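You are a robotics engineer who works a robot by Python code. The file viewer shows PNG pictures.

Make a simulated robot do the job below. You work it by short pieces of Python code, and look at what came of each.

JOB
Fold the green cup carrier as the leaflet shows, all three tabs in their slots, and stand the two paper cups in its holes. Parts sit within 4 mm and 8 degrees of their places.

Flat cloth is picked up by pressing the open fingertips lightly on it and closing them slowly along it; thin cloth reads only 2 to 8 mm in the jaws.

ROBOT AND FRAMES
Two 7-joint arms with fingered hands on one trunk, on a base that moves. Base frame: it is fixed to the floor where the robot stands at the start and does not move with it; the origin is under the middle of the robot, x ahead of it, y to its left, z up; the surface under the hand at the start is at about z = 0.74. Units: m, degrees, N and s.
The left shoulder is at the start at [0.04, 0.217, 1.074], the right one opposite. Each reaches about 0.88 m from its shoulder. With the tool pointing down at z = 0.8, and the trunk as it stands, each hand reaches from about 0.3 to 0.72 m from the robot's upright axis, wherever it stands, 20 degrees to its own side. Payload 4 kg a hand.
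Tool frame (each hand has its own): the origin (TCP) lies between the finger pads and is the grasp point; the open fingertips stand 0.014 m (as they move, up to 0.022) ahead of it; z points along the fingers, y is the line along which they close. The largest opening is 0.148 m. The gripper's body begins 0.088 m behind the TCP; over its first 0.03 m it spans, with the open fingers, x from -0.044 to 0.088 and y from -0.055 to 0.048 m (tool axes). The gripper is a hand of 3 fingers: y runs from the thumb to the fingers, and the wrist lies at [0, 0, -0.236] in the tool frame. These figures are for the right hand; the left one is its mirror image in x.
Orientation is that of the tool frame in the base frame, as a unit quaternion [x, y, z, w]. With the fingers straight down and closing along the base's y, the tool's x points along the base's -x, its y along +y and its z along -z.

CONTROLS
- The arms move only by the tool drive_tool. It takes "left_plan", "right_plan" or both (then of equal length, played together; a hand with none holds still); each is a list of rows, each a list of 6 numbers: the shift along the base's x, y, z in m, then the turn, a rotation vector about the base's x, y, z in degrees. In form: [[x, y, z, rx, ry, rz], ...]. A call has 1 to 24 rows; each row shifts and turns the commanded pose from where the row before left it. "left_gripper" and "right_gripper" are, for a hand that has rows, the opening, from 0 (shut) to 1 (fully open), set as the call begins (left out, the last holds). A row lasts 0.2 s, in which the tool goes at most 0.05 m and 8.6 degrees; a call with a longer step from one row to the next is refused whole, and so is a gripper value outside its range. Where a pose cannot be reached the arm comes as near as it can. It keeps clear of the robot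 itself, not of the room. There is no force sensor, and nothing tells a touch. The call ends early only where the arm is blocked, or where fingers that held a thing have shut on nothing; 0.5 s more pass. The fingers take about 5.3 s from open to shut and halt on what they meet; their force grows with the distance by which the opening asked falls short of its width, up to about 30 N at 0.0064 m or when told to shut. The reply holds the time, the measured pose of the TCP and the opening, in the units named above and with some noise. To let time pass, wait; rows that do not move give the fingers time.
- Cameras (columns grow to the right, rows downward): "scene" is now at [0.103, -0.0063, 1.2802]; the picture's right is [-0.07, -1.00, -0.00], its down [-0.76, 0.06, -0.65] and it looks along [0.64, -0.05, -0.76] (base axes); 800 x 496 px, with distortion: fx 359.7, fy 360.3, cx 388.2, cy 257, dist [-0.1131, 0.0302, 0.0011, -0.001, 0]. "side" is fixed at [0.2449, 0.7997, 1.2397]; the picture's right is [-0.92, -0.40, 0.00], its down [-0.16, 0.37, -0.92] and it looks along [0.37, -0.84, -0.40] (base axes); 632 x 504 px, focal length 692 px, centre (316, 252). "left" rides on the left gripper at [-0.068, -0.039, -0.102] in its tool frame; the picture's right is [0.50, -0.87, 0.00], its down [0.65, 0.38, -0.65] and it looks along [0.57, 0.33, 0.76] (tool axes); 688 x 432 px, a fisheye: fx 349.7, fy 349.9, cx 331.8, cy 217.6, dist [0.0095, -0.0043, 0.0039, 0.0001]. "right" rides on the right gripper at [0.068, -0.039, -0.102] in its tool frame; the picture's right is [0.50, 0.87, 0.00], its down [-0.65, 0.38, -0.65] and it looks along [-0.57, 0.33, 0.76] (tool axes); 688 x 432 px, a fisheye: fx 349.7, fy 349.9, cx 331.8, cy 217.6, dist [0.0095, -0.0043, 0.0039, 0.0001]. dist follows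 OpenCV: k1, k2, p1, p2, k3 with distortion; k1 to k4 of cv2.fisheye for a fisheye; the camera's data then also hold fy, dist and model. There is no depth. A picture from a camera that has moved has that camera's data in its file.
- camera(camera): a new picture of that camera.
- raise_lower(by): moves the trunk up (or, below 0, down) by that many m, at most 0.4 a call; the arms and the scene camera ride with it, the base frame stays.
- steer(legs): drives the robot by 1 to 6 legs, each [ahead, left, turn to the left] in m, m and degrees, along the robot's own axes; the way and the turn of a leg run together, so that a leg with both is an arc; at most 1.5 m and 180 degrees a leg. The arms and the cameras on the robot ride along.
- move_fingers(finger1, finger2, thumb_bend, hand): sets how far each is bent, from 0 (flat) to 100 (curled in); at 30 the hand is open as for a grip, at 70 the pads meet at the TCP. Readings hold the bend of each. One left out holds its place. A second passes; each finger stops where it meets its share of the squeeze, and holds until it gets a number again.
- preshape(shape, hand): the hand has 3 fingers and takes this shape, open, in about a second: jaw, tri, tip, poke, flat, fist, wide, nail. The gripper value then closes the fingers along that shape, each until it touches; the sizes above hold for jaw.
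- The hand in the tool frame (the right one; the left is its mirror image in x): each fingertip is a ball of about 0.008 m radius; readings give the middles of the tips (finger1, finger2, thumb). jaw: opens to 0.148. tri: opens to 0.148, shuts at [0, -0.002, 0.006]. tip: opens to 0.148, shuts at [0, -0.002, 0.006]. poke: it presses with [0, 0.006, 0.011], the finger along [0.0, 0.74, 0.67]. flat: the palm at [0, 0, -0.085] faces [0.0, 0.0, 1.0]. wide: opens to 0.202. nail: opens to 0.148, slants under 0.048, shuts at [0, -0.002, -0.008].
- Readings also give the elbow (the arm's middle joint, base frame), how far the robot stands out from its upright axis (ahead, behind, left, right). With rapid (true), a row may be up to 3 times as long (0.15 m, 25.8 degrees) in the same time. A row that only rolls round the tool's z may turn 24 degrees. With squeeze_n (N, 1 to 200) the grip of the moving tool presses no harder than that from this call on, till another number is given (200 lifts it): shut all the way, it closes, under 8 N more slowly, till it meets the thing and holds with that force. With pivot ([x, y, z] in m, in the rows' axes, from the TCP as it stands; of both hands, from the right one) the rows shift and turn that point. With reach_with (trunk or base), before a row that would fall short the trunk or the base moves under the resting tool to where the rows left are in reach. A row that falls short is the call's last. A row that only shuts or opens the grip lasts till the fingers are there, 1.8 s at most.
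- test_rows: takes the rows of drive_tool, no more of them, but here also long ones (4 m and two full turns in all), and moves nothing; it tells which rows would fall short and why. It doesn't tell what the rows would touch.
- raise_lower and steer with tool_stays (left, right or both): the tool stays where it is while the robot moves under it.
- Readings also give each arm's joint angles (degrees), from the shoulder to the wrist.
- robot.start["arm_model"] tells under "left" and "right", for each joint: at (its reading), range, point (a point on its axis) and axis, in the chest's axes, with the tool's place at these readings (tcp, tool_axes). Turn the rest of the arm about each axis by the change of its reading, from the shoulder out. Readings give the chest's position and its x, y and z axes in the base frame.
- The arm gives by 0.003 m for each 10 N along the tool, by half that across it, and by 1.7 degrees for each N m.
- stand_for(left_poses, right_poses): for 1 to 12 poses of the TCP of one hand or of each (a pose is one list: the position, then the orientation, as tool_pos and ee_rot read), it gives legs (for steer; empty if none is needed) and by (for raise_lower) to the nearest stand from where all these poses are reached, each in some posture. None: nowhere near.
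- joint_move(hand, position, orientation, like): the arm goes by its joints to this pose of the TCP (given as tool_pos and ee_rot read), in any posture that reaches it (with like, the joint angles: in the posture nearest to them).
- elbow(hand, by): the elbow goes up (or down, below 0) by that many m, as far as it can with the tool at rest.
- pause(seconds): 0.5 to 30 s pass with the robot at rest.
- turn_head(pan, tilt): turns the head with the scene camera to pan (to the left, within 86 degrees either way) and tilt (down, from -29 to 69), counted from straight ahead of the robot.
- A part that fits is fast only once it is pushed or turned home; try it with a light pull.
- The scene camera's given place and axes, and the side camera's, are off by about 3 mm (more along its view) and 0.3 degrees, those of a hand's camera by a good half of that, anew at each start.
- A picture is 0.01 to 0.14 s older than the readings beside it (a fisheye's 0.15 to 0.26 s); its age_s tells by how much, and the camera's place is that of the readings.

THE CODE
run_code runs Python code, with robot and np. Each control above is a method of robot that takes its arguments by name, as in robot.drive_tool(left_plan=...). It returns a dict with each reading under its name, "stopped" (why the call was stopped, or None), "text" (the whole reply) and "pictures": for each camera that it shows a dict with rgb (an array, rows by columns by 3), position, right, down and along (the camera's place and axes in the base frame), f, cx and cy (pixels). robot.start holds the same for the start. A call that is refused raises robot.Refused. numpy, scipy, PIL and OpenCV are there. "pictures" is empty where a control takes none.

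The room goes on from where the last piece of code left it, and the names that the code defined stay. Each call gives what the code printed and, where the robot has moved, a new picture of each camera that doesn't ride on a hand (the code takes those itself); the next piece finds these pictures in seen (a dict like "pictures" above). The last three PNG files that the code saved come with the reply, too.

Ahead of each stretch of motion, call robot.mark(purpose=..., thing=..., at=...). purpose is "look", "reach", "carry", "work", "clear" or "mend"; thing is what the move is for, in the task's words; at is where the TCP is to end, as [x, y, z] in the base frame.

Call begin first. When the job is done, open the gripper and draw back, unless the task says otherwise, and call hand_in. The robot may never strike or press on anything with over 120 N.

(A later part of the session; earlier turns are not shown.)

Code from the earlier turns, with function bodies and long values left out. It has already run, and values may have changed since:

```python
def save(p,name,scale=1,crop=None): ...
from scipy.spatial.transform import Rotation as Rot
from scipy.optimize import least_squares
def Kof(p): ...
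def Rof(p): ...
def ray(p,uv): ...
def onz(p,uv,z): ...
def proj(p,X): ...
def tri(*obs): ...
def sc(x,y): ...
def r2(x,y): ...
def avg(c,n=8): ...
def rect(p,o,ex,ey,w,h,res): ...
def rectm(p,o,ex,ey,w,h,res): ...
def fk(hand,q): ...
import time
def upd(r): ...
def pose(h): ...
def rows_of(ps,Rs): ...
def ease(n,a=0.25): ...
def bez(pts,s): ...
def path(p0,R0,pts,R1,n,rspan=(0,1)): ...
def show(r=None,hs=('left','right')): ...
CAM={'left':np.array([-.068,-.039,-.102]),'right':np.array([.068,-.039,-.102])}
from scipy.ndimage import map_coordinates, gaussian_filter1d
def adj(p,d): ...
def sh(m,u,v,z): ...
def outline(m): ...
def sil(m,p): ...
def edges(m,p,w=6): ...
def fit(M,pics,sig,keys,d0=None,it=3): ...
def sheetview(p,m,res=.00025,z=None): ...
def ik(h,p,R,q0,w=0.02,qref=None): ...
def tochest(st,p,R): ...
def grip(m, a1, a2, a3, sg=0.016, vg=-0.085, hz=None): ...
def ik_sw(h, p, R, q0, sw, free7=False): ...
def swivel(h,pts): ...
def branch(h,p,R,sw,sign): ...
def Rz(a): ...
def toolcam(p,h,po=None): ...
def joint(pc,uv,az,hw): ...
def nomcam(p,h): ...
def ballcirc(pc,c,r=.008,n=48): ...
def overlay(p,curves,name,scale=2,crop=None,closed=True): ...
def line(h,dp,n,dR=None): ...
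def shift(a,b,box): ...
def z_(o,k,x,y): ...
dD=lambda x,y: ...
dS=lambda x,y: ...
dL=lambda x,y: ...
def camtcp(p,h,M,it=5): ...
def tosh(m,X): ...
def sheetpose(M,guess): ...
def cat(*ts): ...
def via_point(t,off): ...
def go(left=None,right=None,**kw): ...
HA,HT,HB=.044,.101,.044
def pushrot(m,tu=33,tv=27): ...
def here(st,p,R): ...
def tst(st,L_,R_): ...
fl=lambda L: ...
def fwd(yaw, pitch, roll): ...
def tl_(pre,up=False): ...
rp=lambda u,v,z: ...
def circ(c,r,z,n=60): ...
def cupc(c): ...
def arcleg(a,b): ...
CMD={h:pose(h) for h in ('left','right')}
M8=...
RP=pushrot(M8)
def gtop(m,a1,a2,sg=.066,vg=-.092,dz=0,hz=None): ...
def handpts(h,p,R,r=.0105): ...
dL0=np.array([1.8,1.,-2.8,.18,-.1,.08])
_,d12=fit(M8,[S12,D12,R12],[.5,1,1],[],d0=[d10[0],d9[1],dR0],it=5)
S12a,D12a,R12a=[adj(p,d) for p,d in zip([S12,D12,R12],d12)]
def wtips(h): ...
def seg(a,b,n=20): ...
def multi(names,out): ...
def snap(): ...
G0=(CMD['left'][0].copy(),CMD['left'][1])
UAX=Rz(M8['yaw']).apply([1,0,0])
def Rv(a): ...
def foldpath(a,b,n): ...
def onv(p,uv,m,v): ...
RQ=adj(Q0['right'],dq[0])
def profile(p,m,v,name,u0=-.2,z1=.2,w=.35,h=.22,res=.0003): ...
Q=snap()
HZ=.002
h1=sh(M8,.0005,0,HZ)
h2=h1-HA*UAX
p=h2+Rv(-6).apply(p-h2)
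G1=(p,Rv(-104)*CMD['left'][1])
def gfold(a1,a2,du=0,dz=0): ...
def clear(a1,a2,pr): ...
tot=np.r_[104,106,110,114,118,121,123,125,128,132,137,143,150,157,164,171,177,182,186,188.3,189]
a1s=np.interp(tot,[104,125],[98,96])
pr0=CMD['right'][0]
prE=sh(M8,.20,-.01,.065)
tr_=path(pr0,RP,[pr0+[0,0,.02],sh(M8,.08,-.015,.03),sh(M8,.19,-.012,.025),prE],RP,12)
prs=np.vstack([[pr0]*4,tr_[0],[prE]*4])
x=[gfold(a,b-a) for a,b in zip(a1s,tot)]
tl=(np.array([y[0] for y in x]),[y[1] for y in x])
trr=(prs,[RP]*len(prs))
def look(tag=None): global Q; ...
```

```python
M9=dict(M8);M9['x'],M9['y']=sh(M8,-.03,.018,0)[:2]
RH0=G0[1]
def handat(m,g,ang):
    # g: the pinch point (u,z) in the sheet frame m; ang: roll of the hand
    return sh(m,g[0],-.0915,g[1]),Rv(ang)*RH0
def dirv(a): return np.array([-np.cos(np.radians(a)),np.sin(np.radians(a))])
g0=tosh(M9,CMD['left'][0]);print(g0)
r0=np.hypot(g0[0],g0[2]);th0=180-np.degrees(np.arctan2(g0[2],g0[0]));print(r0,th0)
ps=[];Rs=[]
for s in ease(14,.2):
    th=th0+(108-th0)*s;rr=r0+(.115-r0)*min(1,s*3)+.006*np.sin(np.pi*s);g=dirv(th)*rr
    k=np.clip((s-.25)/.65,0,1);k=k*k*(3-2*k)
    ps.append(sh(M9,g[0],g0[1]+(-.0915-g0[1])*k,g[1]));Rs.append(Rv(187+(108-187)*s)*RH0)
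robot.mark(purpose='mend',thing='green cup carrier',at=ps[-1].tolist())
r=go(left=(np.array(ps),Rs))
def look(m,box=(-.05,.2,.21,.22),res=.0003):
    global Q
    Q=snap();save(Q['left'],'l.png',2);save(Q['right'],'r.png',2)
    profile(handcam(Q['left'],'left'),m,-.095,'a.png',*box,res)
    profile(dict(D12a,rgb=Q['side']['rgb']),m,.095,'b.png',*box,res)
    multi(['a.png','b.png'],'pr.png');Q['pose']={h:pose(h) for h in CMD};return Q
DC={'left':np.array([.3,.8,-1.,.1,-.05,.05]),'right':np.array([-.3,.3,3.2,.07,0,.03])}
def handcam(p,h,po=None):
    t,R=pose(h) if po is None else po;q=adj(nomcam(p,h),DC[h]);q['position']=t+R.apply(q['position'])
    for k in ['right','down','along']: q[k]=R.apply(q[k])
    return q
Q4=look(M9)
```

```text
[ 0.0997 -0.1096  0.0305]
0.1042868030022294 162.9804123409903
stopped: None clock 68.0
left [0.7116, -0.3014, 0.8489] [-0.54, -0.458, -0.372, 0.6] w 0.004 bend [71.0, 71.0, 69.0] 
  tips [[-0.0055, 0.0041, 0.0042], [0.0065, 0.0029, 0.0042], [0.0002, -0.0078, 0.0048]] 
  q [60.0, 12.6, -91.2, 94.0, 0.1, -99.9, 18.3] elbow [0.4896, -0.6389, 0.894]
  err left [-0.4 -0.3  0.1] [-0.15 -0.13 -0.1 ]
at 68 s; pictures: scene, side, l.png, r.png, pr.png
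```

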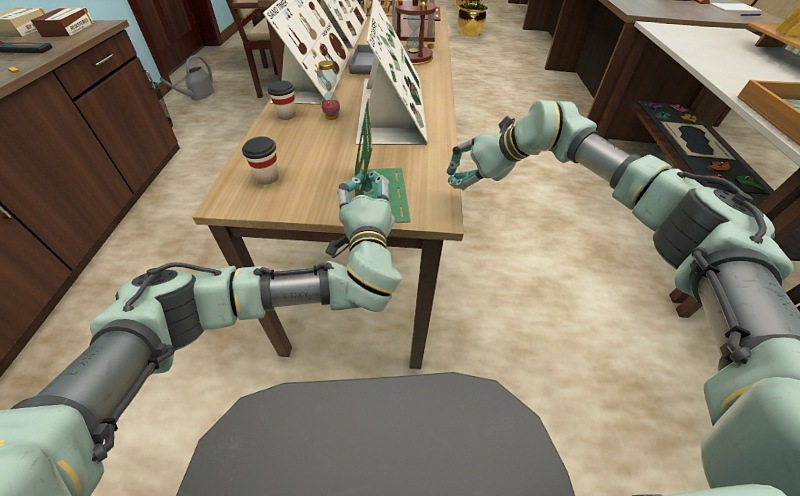

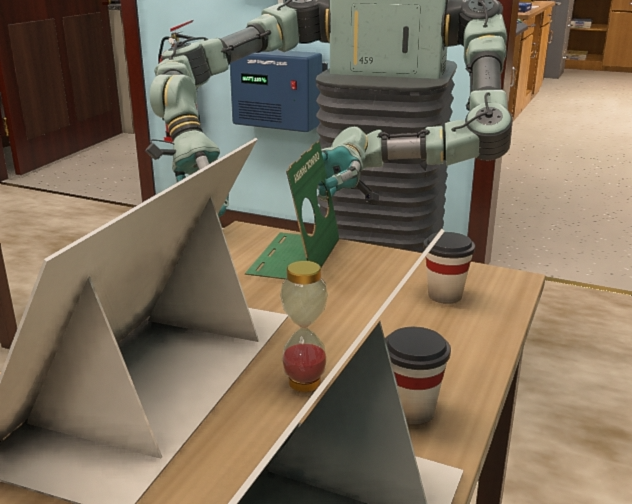

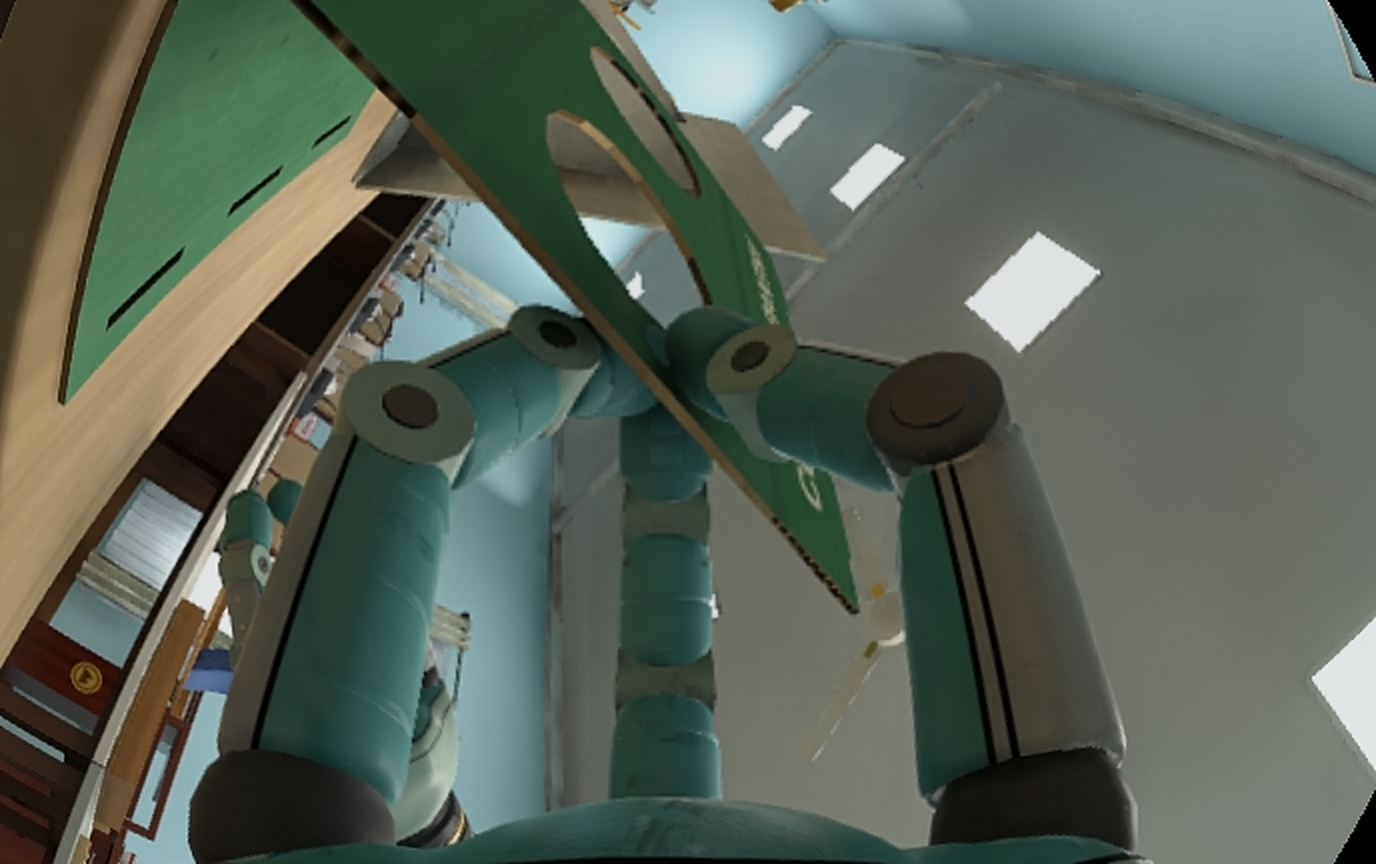

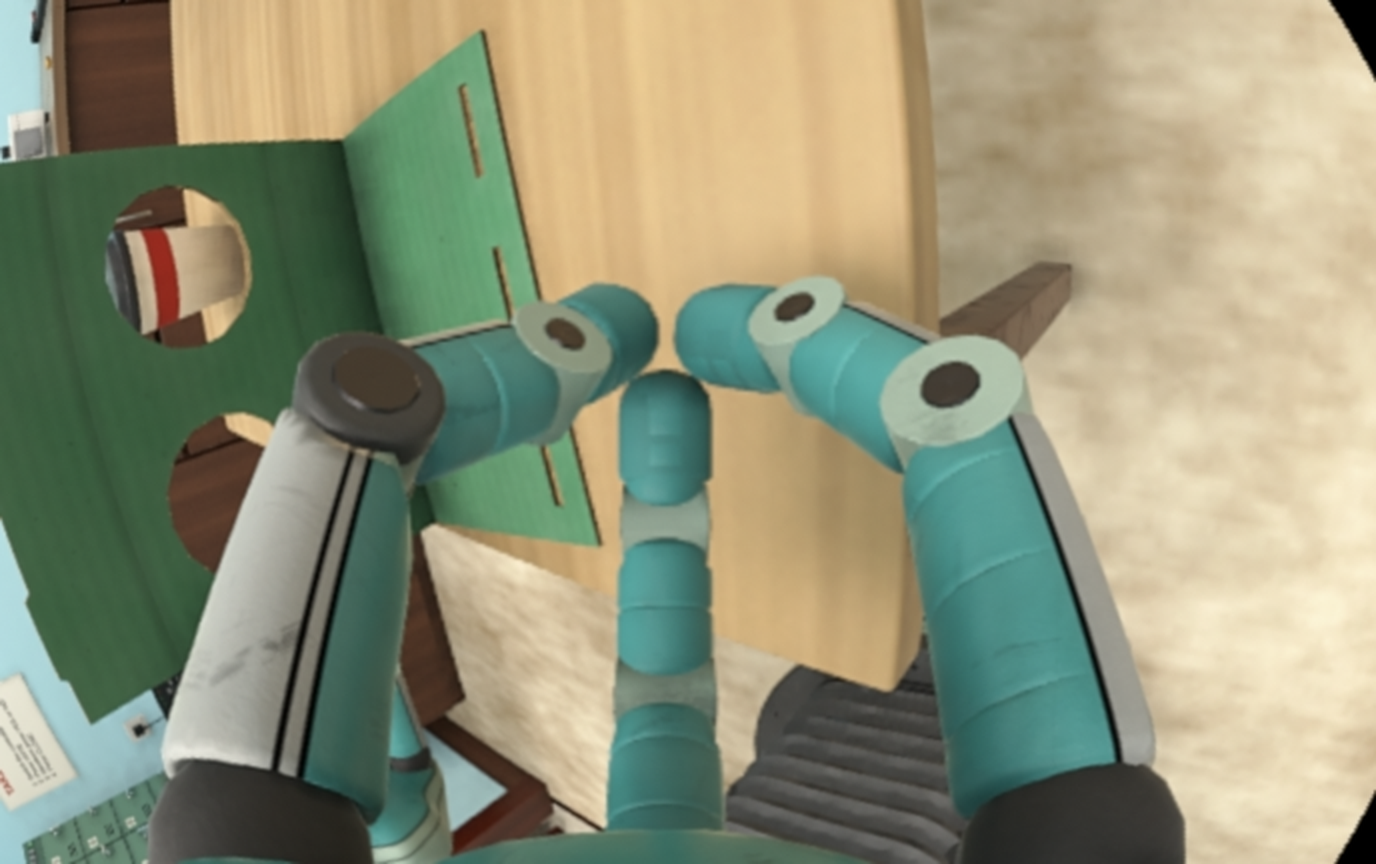

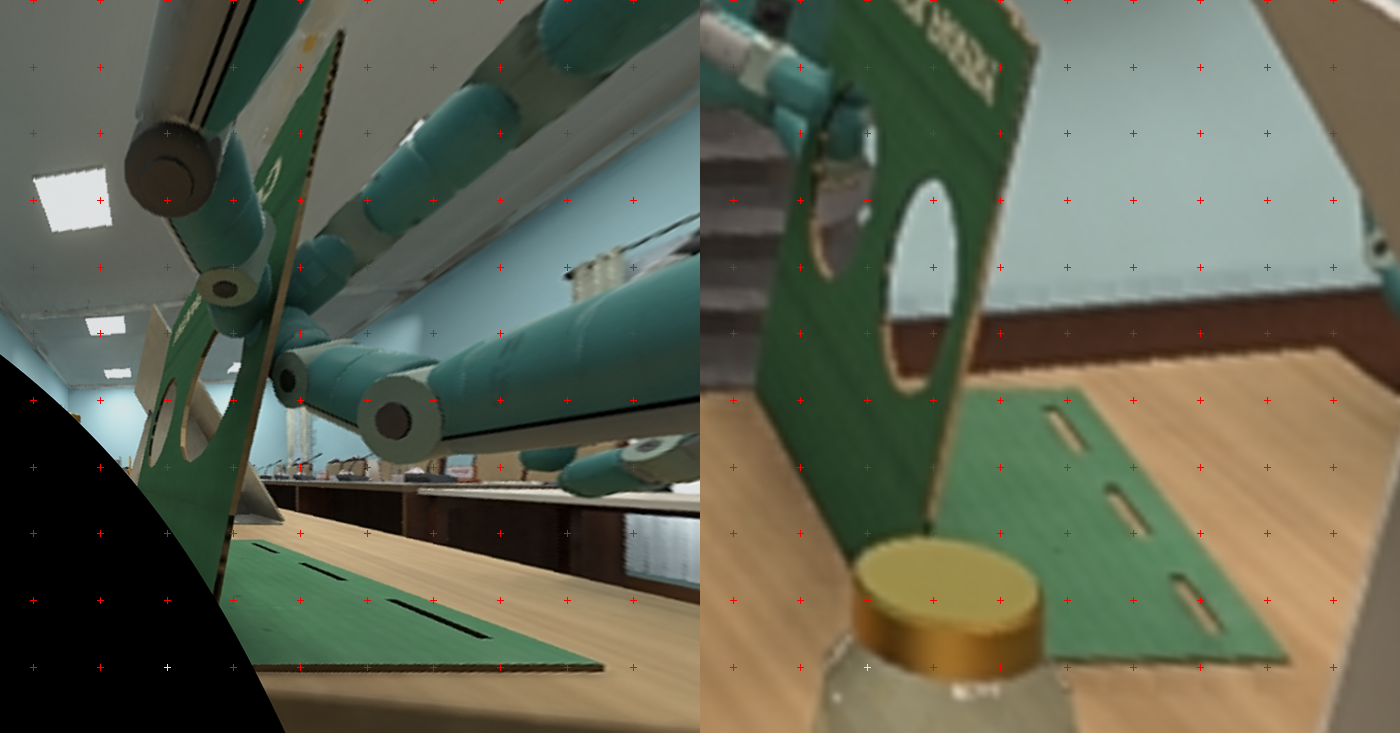

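```python
TH=.0024;WH=.095
def frames(f):
    R=Rz(f['yaw'])*Rot.from_euler('yx',[f['pitch'],f['roll']],degrees=True);o=np.array([f['x'],f['y'],f['z']])+R.apply([0,0,f['hz']])
    out=[(o,R.as_matrix())]
    for a,Ln_ in (('a1',0),('a2',f['HA']),('a3',f['HT'])):
        o=o+R.apply([-Ln_,0,0]);R=R*Rot.from_euler('y',f[a],degrees=True);out.append((o,R.as_matrix()))
    return out
def samples(f):
    o=[]
    for k,Ln_ in enumerate([f['Lb'],-f['HA'],-f['HT'],-f['HB']]):
        for t in np.linspace(.08,.92,14 if k%2==0 else 9): o+=[(k,Ln_*t,WH,0,1),(k,Ln_*t,-WH,0,-1)]
    for t in np.linspace(-.92,.92,20): o.append((0,f['Lb'],WH*t,1,0))
    for v in [-.09,-.086,-.036,-.031,-.026,.026,.031,.036,.086,.09]: o.append((3,-f['HB'],v,-1,0))
    for c in [-.062,0,.062]:
        for v in [-.009,-.003,.003,.009]: o+=[(3,-f['HB']-f['tab'],c+v,-1,0),(0,f['s0'],c+v,1,0),(0,f['s1'],c+v,-1,0)]
    for sg in [-1,1]:
        for a in np.linspace(0,2*np.pi,24,endpoint=False): o.append((2,-f['HT']/2+.0321*np.cos(a),sg*.0461+.0321*np.sin(a),-np.cos(a),-np.sin(a)))
    return np.array(o)
def sil2(f,p,vis=False):
    F=frames(f);o=samples(f);k=o[:,0].astype(int);O=np.array([x[0] for x in F])[k];Rm=np.array([x[1] for x in F])[k]
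    hgt=((p['position']-O)*Rm[:,:,2]).sum(1)
    X=O+np.einsum('nij,nj->ni',Rm,np.c_[o[:,1:3],np.where(hgt>0,TH,0)-f['hz']])
    N=np.einsum('nij,nj->ni',Rm,np.c_[o[:,3:5],0*k]);T=np.cross(Rm[:,:,2],N)
    a=proj(p,X);t=proj(p,X+T*1e-3)-a;t/=np.linalg.norm(t,axis=1)[:,None]
    n=np.c_[-t[:,1],t[:,0]];sc_=((proj(p,X+N*1e-3)-a)*n).sum(1);n*=np.sign(sc_)[:,None]
    if not vis: return a,n
    ok=(abs(sc_)>.12)&(((X-p['position'])@p['along'])>0.02)
    for j,Ln_ in enumerate([f['Lb'],-f['HA'],-f['HT'],-f['HB']]):
        A=(X-F[j][0])@F[j][1];C=(p['position']-F[j][0])@F[j][1];s=A[:,2]/(A[:,2]-C[2]+1e-12);H=A+(C-A)*s[:,None]
        hit=(s>0)&(s<1)&(abs(H[:,1])<WH+.002)&(H[:,0]/Ln_>-.02)&(H[:,0]/Ln_<1.02)&(k!=j)&(s*np.linalg.norm(C-A,axis=1)>.004)
        if j==2: hit&=np.hypot(H[:,0]-Ln_/2,abs(H[:,1])-.0461)>.027
        ok&=~hit
    return a,n,ok,abs(sc_)
def edges2(f,p,w):
    a,n,ok,sc_=sil2(f,p,True);s=np.arange(-w-3,w+3.01,.25);out=[];im=np.asarray(p['rgb'],float);o=samples(f)
    for i in np.where(ok)[0]:
        if o[i,0]==0 and o[i,1]<.11 and o[i,3]!=0 and sc_[i]<.8: continue
        q=a[i]+s[:,None]*n[i]
        if q.min()<1 or q[:,0].max()>im.shape[1]-2 or q[:,1].max()>im.shape[0]-2: continue
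        c=np.array([map_coordinates(im[...,k],[q[:,1],q[:,0]],order=1) for k in range(3)]);g=np.maximum(c[1]-c[0],-5)
        j=12+np.argmin(np.gradient(gaussian_filter1d(g,2))[12:-12]);ci=c[:,j-11]
        if not(ci[1]>1.25*ci[0] and ci[1]>1.22*ci[2] and g[j-11]>10 and g[j:j+11].min()<.25*g[j-11]): continue
        mid=.42*g[j-11];sg=g[j-11:j+12];k=np.where((sg[:-1]>mid)&(sg[1:]<=mid))[0][0]
        out.append((i,*(a[i]+n[i]*(s[j-11+k]+.25*(mid-sg[k])/(sg[k+1]-sg[k])))))
    return np.array(out).reshape(-1,3)
def fit2(f,pics,sig,pri,ws=(14,9,6,4,3,3),quiet=False):
    f=dict(f);keys=list(pri);x0=np.array([f[k] for k in keys],float);d=np.zeros((len(pics),6))
    for w in ws:
        E=[edges2(f,adj(p,d[i]),w if p.get('model')=='fisheye' else max(2,w/2.5)) for i,p in enumerate(pics)]
        def res(x):
            m=dict(f);m.update(zip(keys,x));dd=x[len(keys):].reshape(-1,6);r=[(x[:len(keys)]-x0)/np.array([pri[k] for k in keys])]
            for i,p in enumerate(pics):
                a,n=sil2(m,adj(p,dd[i]));ix=E[i][:,0].astype(int);e=((E[i][:,1:]-a[ix])*n[ix]).sum(1)/(w/6)
                r+=[e/(1+e*e/4)**.35,dd[i]/(np.array([1,1,1,.1,.1,.1])*sig[i])]
            return np.concatenate(r)
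        s=least_squares(res,np.r_[[f[k] for k in keys],d.ravel()],x_scale='jac',max_nfev=12)
        f.update(zip(keys,s.x));d=s.x[len(keys):].reshape(-1,6)
    sd=np.sqrt(np.diag(np.linalg.inv(s.jac.T@s.jac)))
    print([len(e) for e in E],'rms %.2f'%np.sqrt(np.mean(s.fun**2)),' '.join('%s %.4f(%.4f)'%(k,f[k],sd[i]) for i,k in enumerate(keys)))
    if not quiet: print(d.round(2))
    return f,[adj(p,x) for p,x in zip(pics,d)]
def wire(f):
    F=frames(f);cv=[]
    for (o,Rm),Ln_ in zip(F,[f['Lb'],-f['HA'],-f['HT'],-f['HB']]):
        c=np.array([[0,WH],[Ln_,WH],[Ln_,-WH],[0,-WH],[0,WH]]);P_=np.vstack([seg(a,b,12) for a,b in zip(c[:-1],c[1:])])
        cv.append(o+np.c_[P_,np.full(len(P_),TH/2-f['hz'])]@Rm.T)
    return cv
def cams(Q): return [adj(Q['scene'],d12[0]),dict(D12a,rgb=Q['side']['rgb']),handcam(Q['left'],'left',Q['pose']['left']),handcam(Q['right'],'right',Q['pose']['right'])]
PRI=dict(x=.02,y=.02,z=.002,yaw=5,pitch=2,roll=1,a1=20,a2=20,a3=20)
F4=dict(yaw=9.3,z=M8['z'],pitch=0,roll=0,a1=99,a2=3,a3=0,hz=.0018,HA=.044,HT=.101,HB=.044,tab=.0027,Lb=.116,s0=.0965,s1=.1035)
F4['x'],F4['y']=sh(M9,.0115,0,0)[:2]
t0=time.time();F4,C4=fit2(F4,cams(Q4),[1,.5,2,2],dict(PRI,HA=.001,HT=.001,HB=.001,tab=.001,Lb=.001,s0=.002,s1=.002,hz=.001));print(time.time()-t0)
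overlay(C4[2],[proj(C4[2],c) for c in wire(F4)],'l.png',2,closed=False);overlay(C4[3],[proj(C4[3],c) for c in wire(F4)],'r.png',2,closed=False)
```

```text
[37, 103, 135, 130] rms 0.72 x 0.6736(0.0010) y -0.2161(0.0011) z 0.7392(0.0008) yaw 8.7484(0.0792) pitch 0.0229(0.1450) roll 0.0849(0.0993) a1 100.3079(0.4452) a2 2.4336(0.4669) a3 -0.2809(0.2372) HA 0.0441(0.0007) HT 0.1009(0.0009) HB 0.0439(0.0005) tab 0.0024(0.0004) Lb 0.1156(0.0006) s0 0.0969(0.0006) s1 0.1027(0.0006) hz 0.0014(0.0005)
[[ 0.3   0.49 -0.17 -0.04  0.    0.04]
 [ 0.05  0.02 -0.24  0.03  0.01 -0.01]
 [-1.28 -1.27  0.84 -0.04  0.18  0.06]
 [ 0.07  2.94 -0.19  0.18  0.08 -0.11]]
5.444424629211426
at 68 s; pictures: l.png, r.png
```

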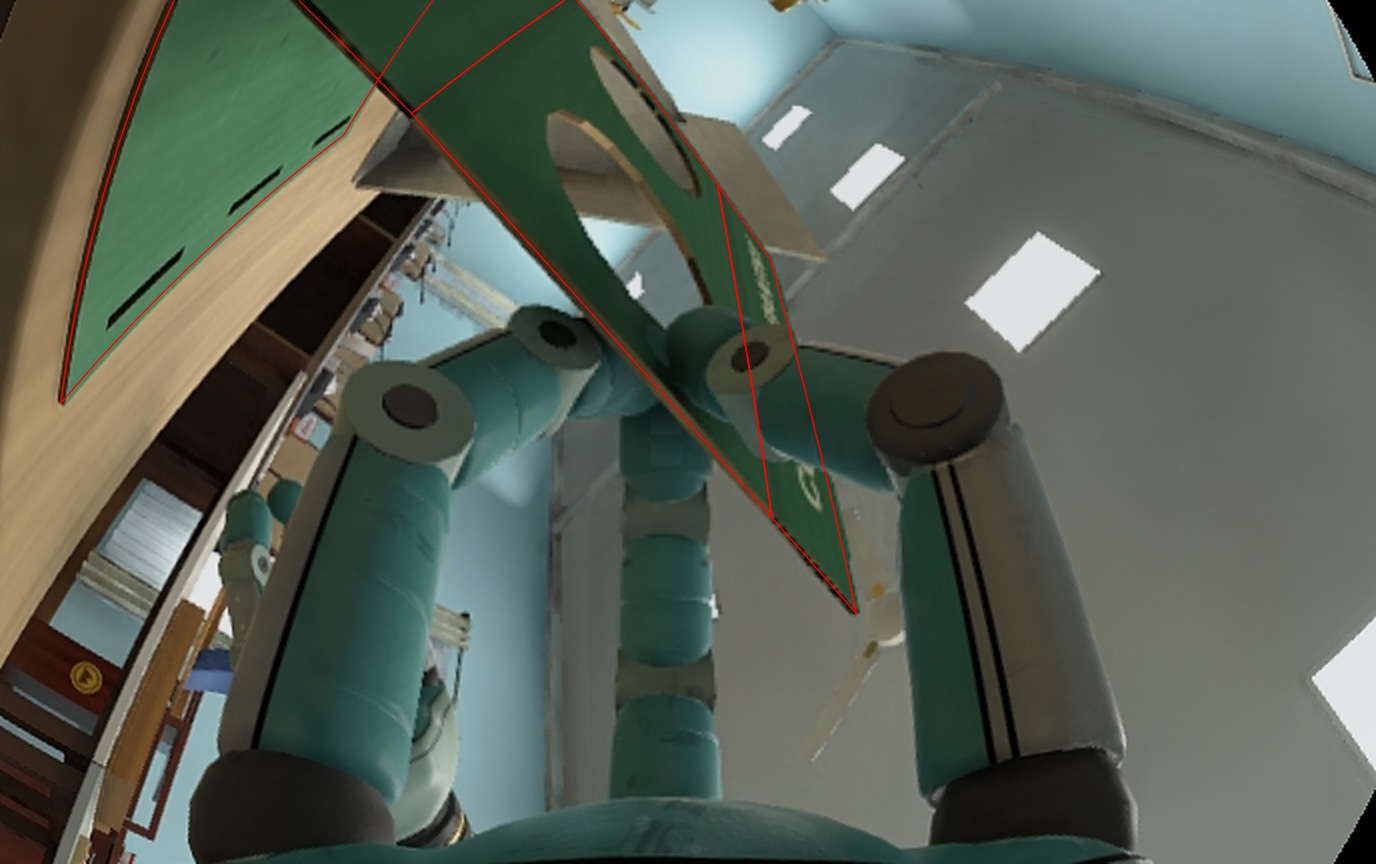

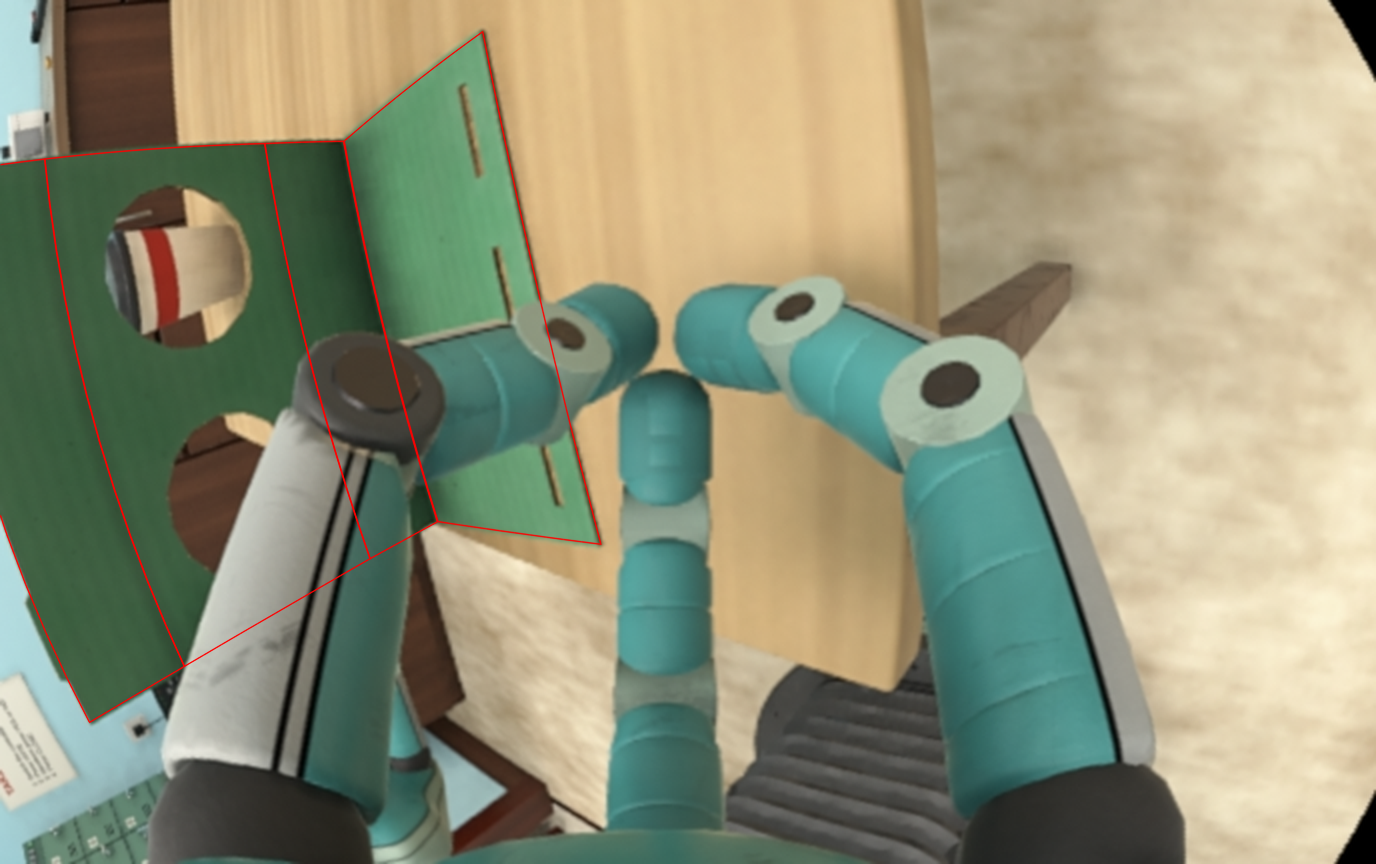

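```python
F4.update(HA=.045,HT=.1,HB=.0438,tab=.0024,hz=.0012,Lb=.116,s0=.097,s1=.103)
F4,C4=fit2(F4,cams(Q4),[1,.5,2,2],PRI,ws=(5,3,3),quiet=True)
ZT=.7393
def hold(f):  # commanded left pose in the top panel's frame
    o,Rm=frames(f)[2];return Rm.T@(CMD['left'][0]-o),Rot.from_matrix(Rm.T)*CMD['left'][1]
def hand_for(f,H): o,Rm=frames(f)[2];return o+Rm@H[0],Rot.from_matrix(Rm)*H[1]
def fpath(f,to,n,H=None,a=.25):
    H=H or hold(f);x=[hand_for(dict(f,**{k:f[k]+(to[k]-f[k])*s for k in to}),H) for s in ease(n,a)]
    return np.array([y[0] for y in x]),[y[1] for y in x]
pr=sh(F4,.084,-.02,.0142);p,R=CMD['right']
robot.mark(purpose='mend',thing='green cup carrier',at=pr.tolist())
r=go(right=path(p,R,[pr+[0,0,.05],pr+[0,0,.02],pr],RP,9))
to=dict(a1=84,a2=32)
t=fpath(F4,to,8);robot.mark(purpose='work',thing='green cup carrier',at=t[0][-1].tolist())
r=go(left=t)
def measure(f,box=(-.05,.2,.21,.22),res=.0003,**kw):
    Q=look(f,box,res);f,C=fit2(f,cams(Q),[1,.5,2,2],PRI,quiet=True,**kw);Q['C']=C
    o,Rm=frames(f)[2];p,R=pose('left')
    print('grip in top frame',Rm.T@(p-o),'turn',(Rot.from_matrix(Rm.T)*R*Rot.from_matrix(np.array([[-1,0,0],[0,0,1],[0,1,0]]))).as_rotvec(degrees=True).round(1))
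    return f,Q
F5,Q5=measure(dict(F4,**to))
```

```text
[38, 103, 135, 130] rms 0.73 x 0.6731(0.0008) y -0.2159(0.0010) z 0.7394(0.0008) yaw 8.7642(0.0791) pitch 0.0551(0.0901) roll 0.1333(0.0982) a1 100.5243(0.2662) a2 2.2638(0.2959) a3 -0.4446(0.2200)
stopped: None clock 70.3
right [0.7579, -0.2208, 0.7568] [0.857, 0.371, -0.188, -0.304] w 0.0042 bend [70.0, 69.0, 69.0] 
  tips [[0.0077, 0.0017, 0.005], [-0.009, 0.0038, 0.005], [0.0001, -0.0098, 0.0064]] 
  q [71.5, 20.8, -78.5, 58.8, -111.5, 51.1, -19.0] elbow [1.0653, -0.5289, 0.9715]
  err right [-1.3  2.   3.2] [ 0.3   0.09 -0.16]
stopped: None clock 72.6
left [0.7135, -0.3008, 0.8464] [-0.588, -0.393, -0.303, 0.639] w 0.004 bend [72.0, 71.0, 69.0] 
  tips [[-0.0036, 0.0043, 0.0045], [0.0071, 0.0015, 0.0047], [0.0002, -0.0078, 0.0048]] 
  q [62.0, 12.0, -94.5, 93.0, 2.2, -101.4, 8.8] elbow [0.4902, -0.6279, 0.9008]
  err left [0.2 0.1 2.7] [ 0.08 -0.33 -0.25]
[35, 96, 128, 64] rms 0.79 x 0.6723(0.0008) y -0.2166(0.0010) z 0.7394(0.0008) yaw 8.9402(0.0832) pitch 0.1813(0.0954) roll 0.0230(0.1083) a1 99.1453(0.1671) a2 7.2006(0.2033) a3 -0.4794(0.2407)
grip in top frame [-0.0646 -0.0896  0.002 ] turn [ 0.5 14.3  0.2]
at 73 s; pictures: scene, side, l.png, r.png, pr.png
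```

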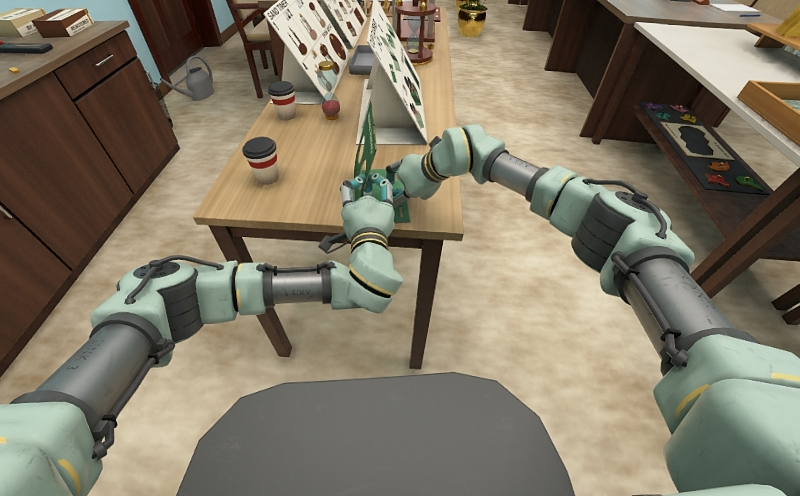

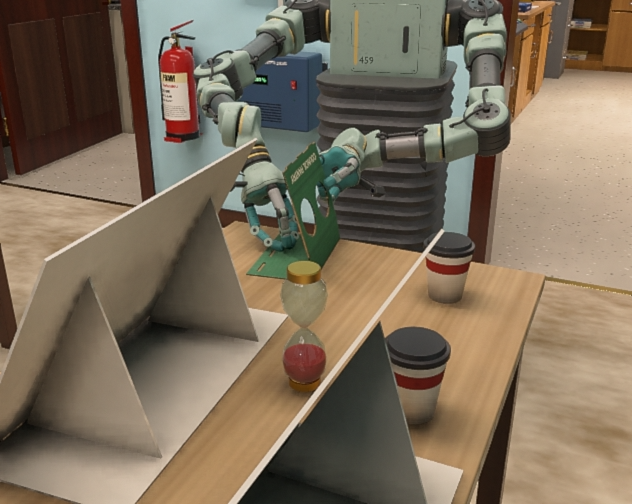

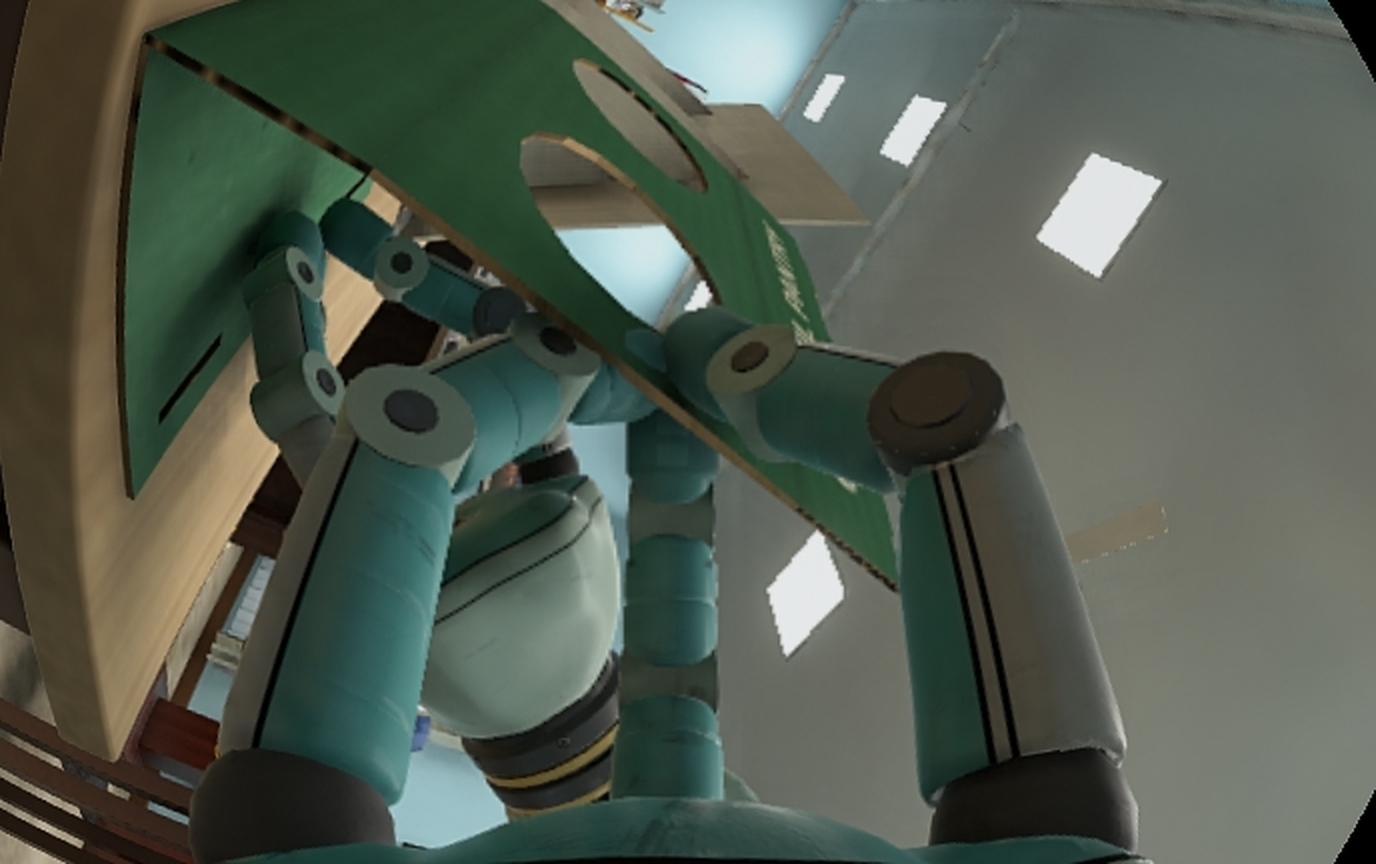

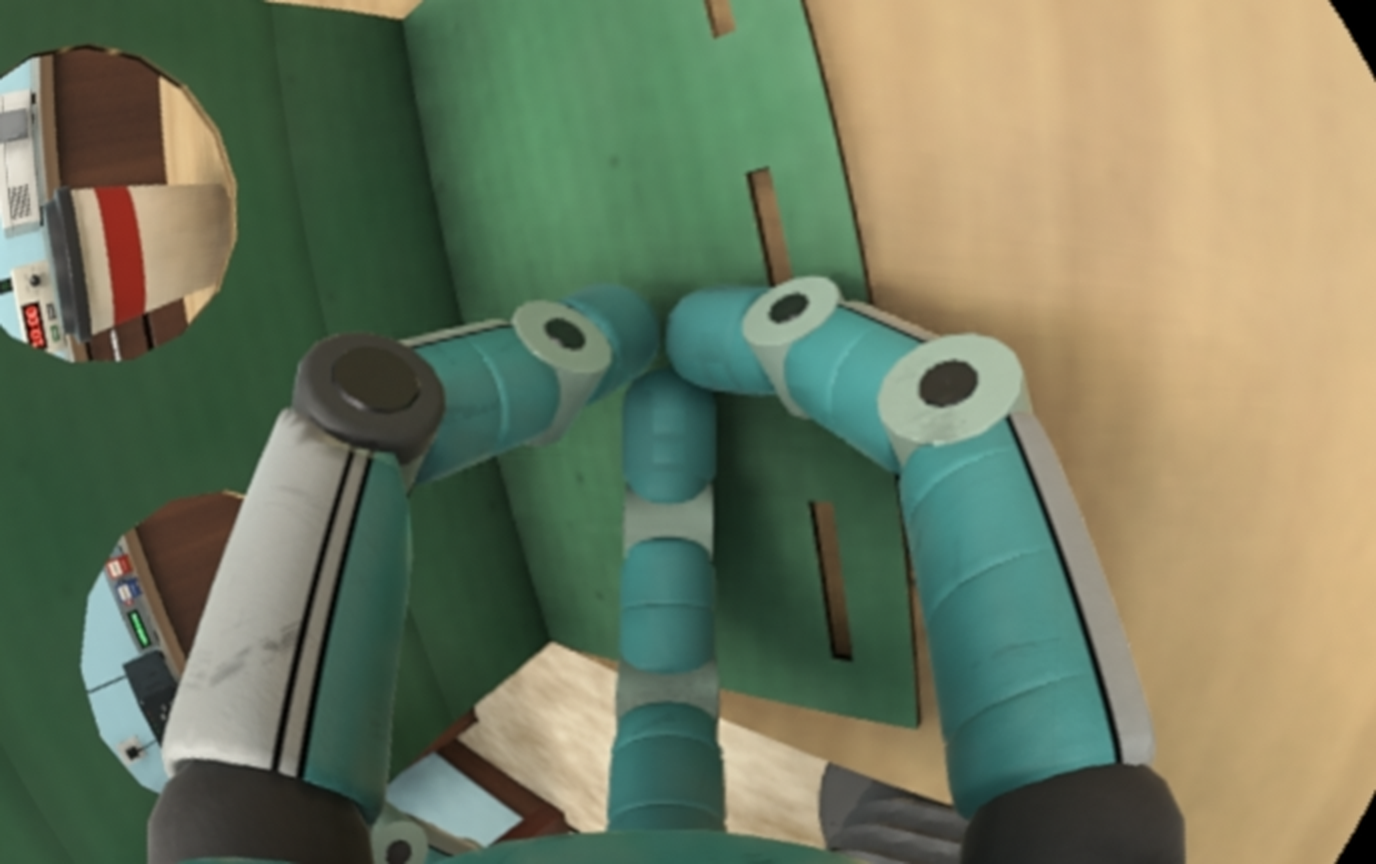

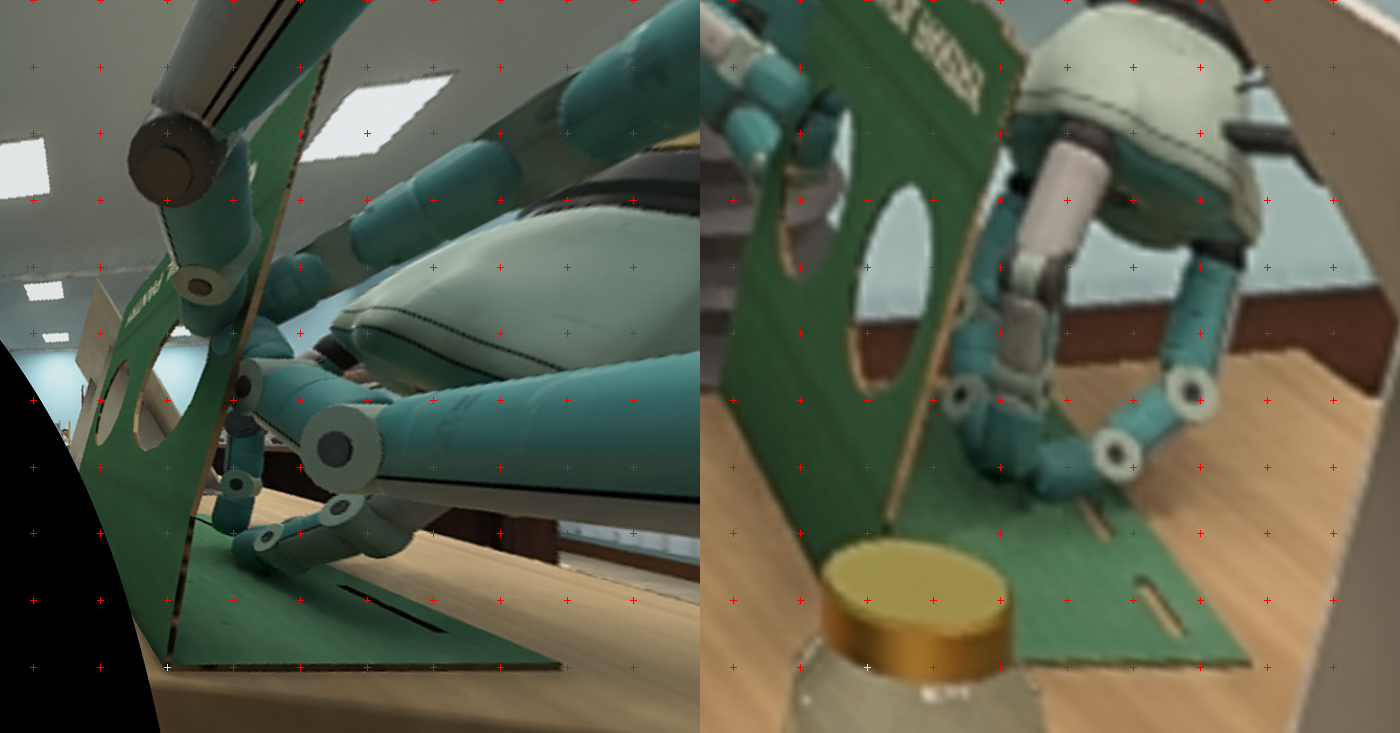

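```python
def about(f,k,ang,roll,n,dp=(0,0,0)):
    c=frames(f)[k][0];p,R=CMD['left'];S_=ease(n)
    return np.array([c+Rv(ang*s).apply(p-c)+np.array(dp)*s for s in S_]),[Rv(roll*s)*R for s in S_]
t=about(F5,1,7,2,5);robot.mark(purpose='work',thing='green cup carrier',at=t[0][-1].tolist())
r=go(left=t)
_measure=measure
def measure(f,alts=({},),box=(-.05,.2,.21,.22),res=.0003,**kw):
    Q=look(f,box,res);C=cams(Q)
    g=max([dict(f,**a) for a in alts],key=lambda m:sum(len(edges2(m,p,5 if p.get('model')=='fisheye' else 2)) for p in C))
    f,C=fit2(g,C,[1,.5,2,2],PRI,quiet=True,**kw);Q['C']=C
    o,Rm=frames(f)[2];p,R=pose('left')
    print('grip in top frame',Rm.T@(p-o),'turn',(Rot.from_matrix(Rm.T)*R*Rot.from_matrix(np.array([[-1,0,0],[0,0,1],[0,1,0]]))).as_rotvec(degrees=True).round(1))
    return f,Q
F6,Q6=measure(F5,[dict(a1=110.5-.6*a,a2=a) for a in range(8,40,4)])
```

```text
stopped: None clock 74.2
left [0.7268, -0.2985, 0.8426] [-0.595, -0.38, -0.29, 0.646] w 0.004 bend [72.0, 71.0, 69.0] 
  tips [[-0.0036, 0.0043, 0.0045], [0.0071, 0.0015, 0.0047], [0.0002, -0.0078, 0.0048]] 
  q [62.7, 9.9, -96.1, 90.9, 3.2, -102.3, 8.2] elbow [0.5046, -0.6263, 0.903]
  err left [1.3 0.5 3.1] [ 0.19  0.08 -0.25]
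[59, 97, 127, 63] rms 0.76 x 0.6721(0.0008) y -0.2166(0.0010) z 0.7398(0.0008) yaw 8.9575(0.0793) pitch 0.2926(0.0948) roll 0.0506(0.1014) a1 107.3898(0.1687) a2 4.4659(0.2062) a3 -0.3840(0.2279)
grip in top frame [-0.0649 -0.0893  0.0034] turn [ 0.4 11.1  0.4]
at 74 s; pictures: scene, side, l.png, r.png, pr.png
```

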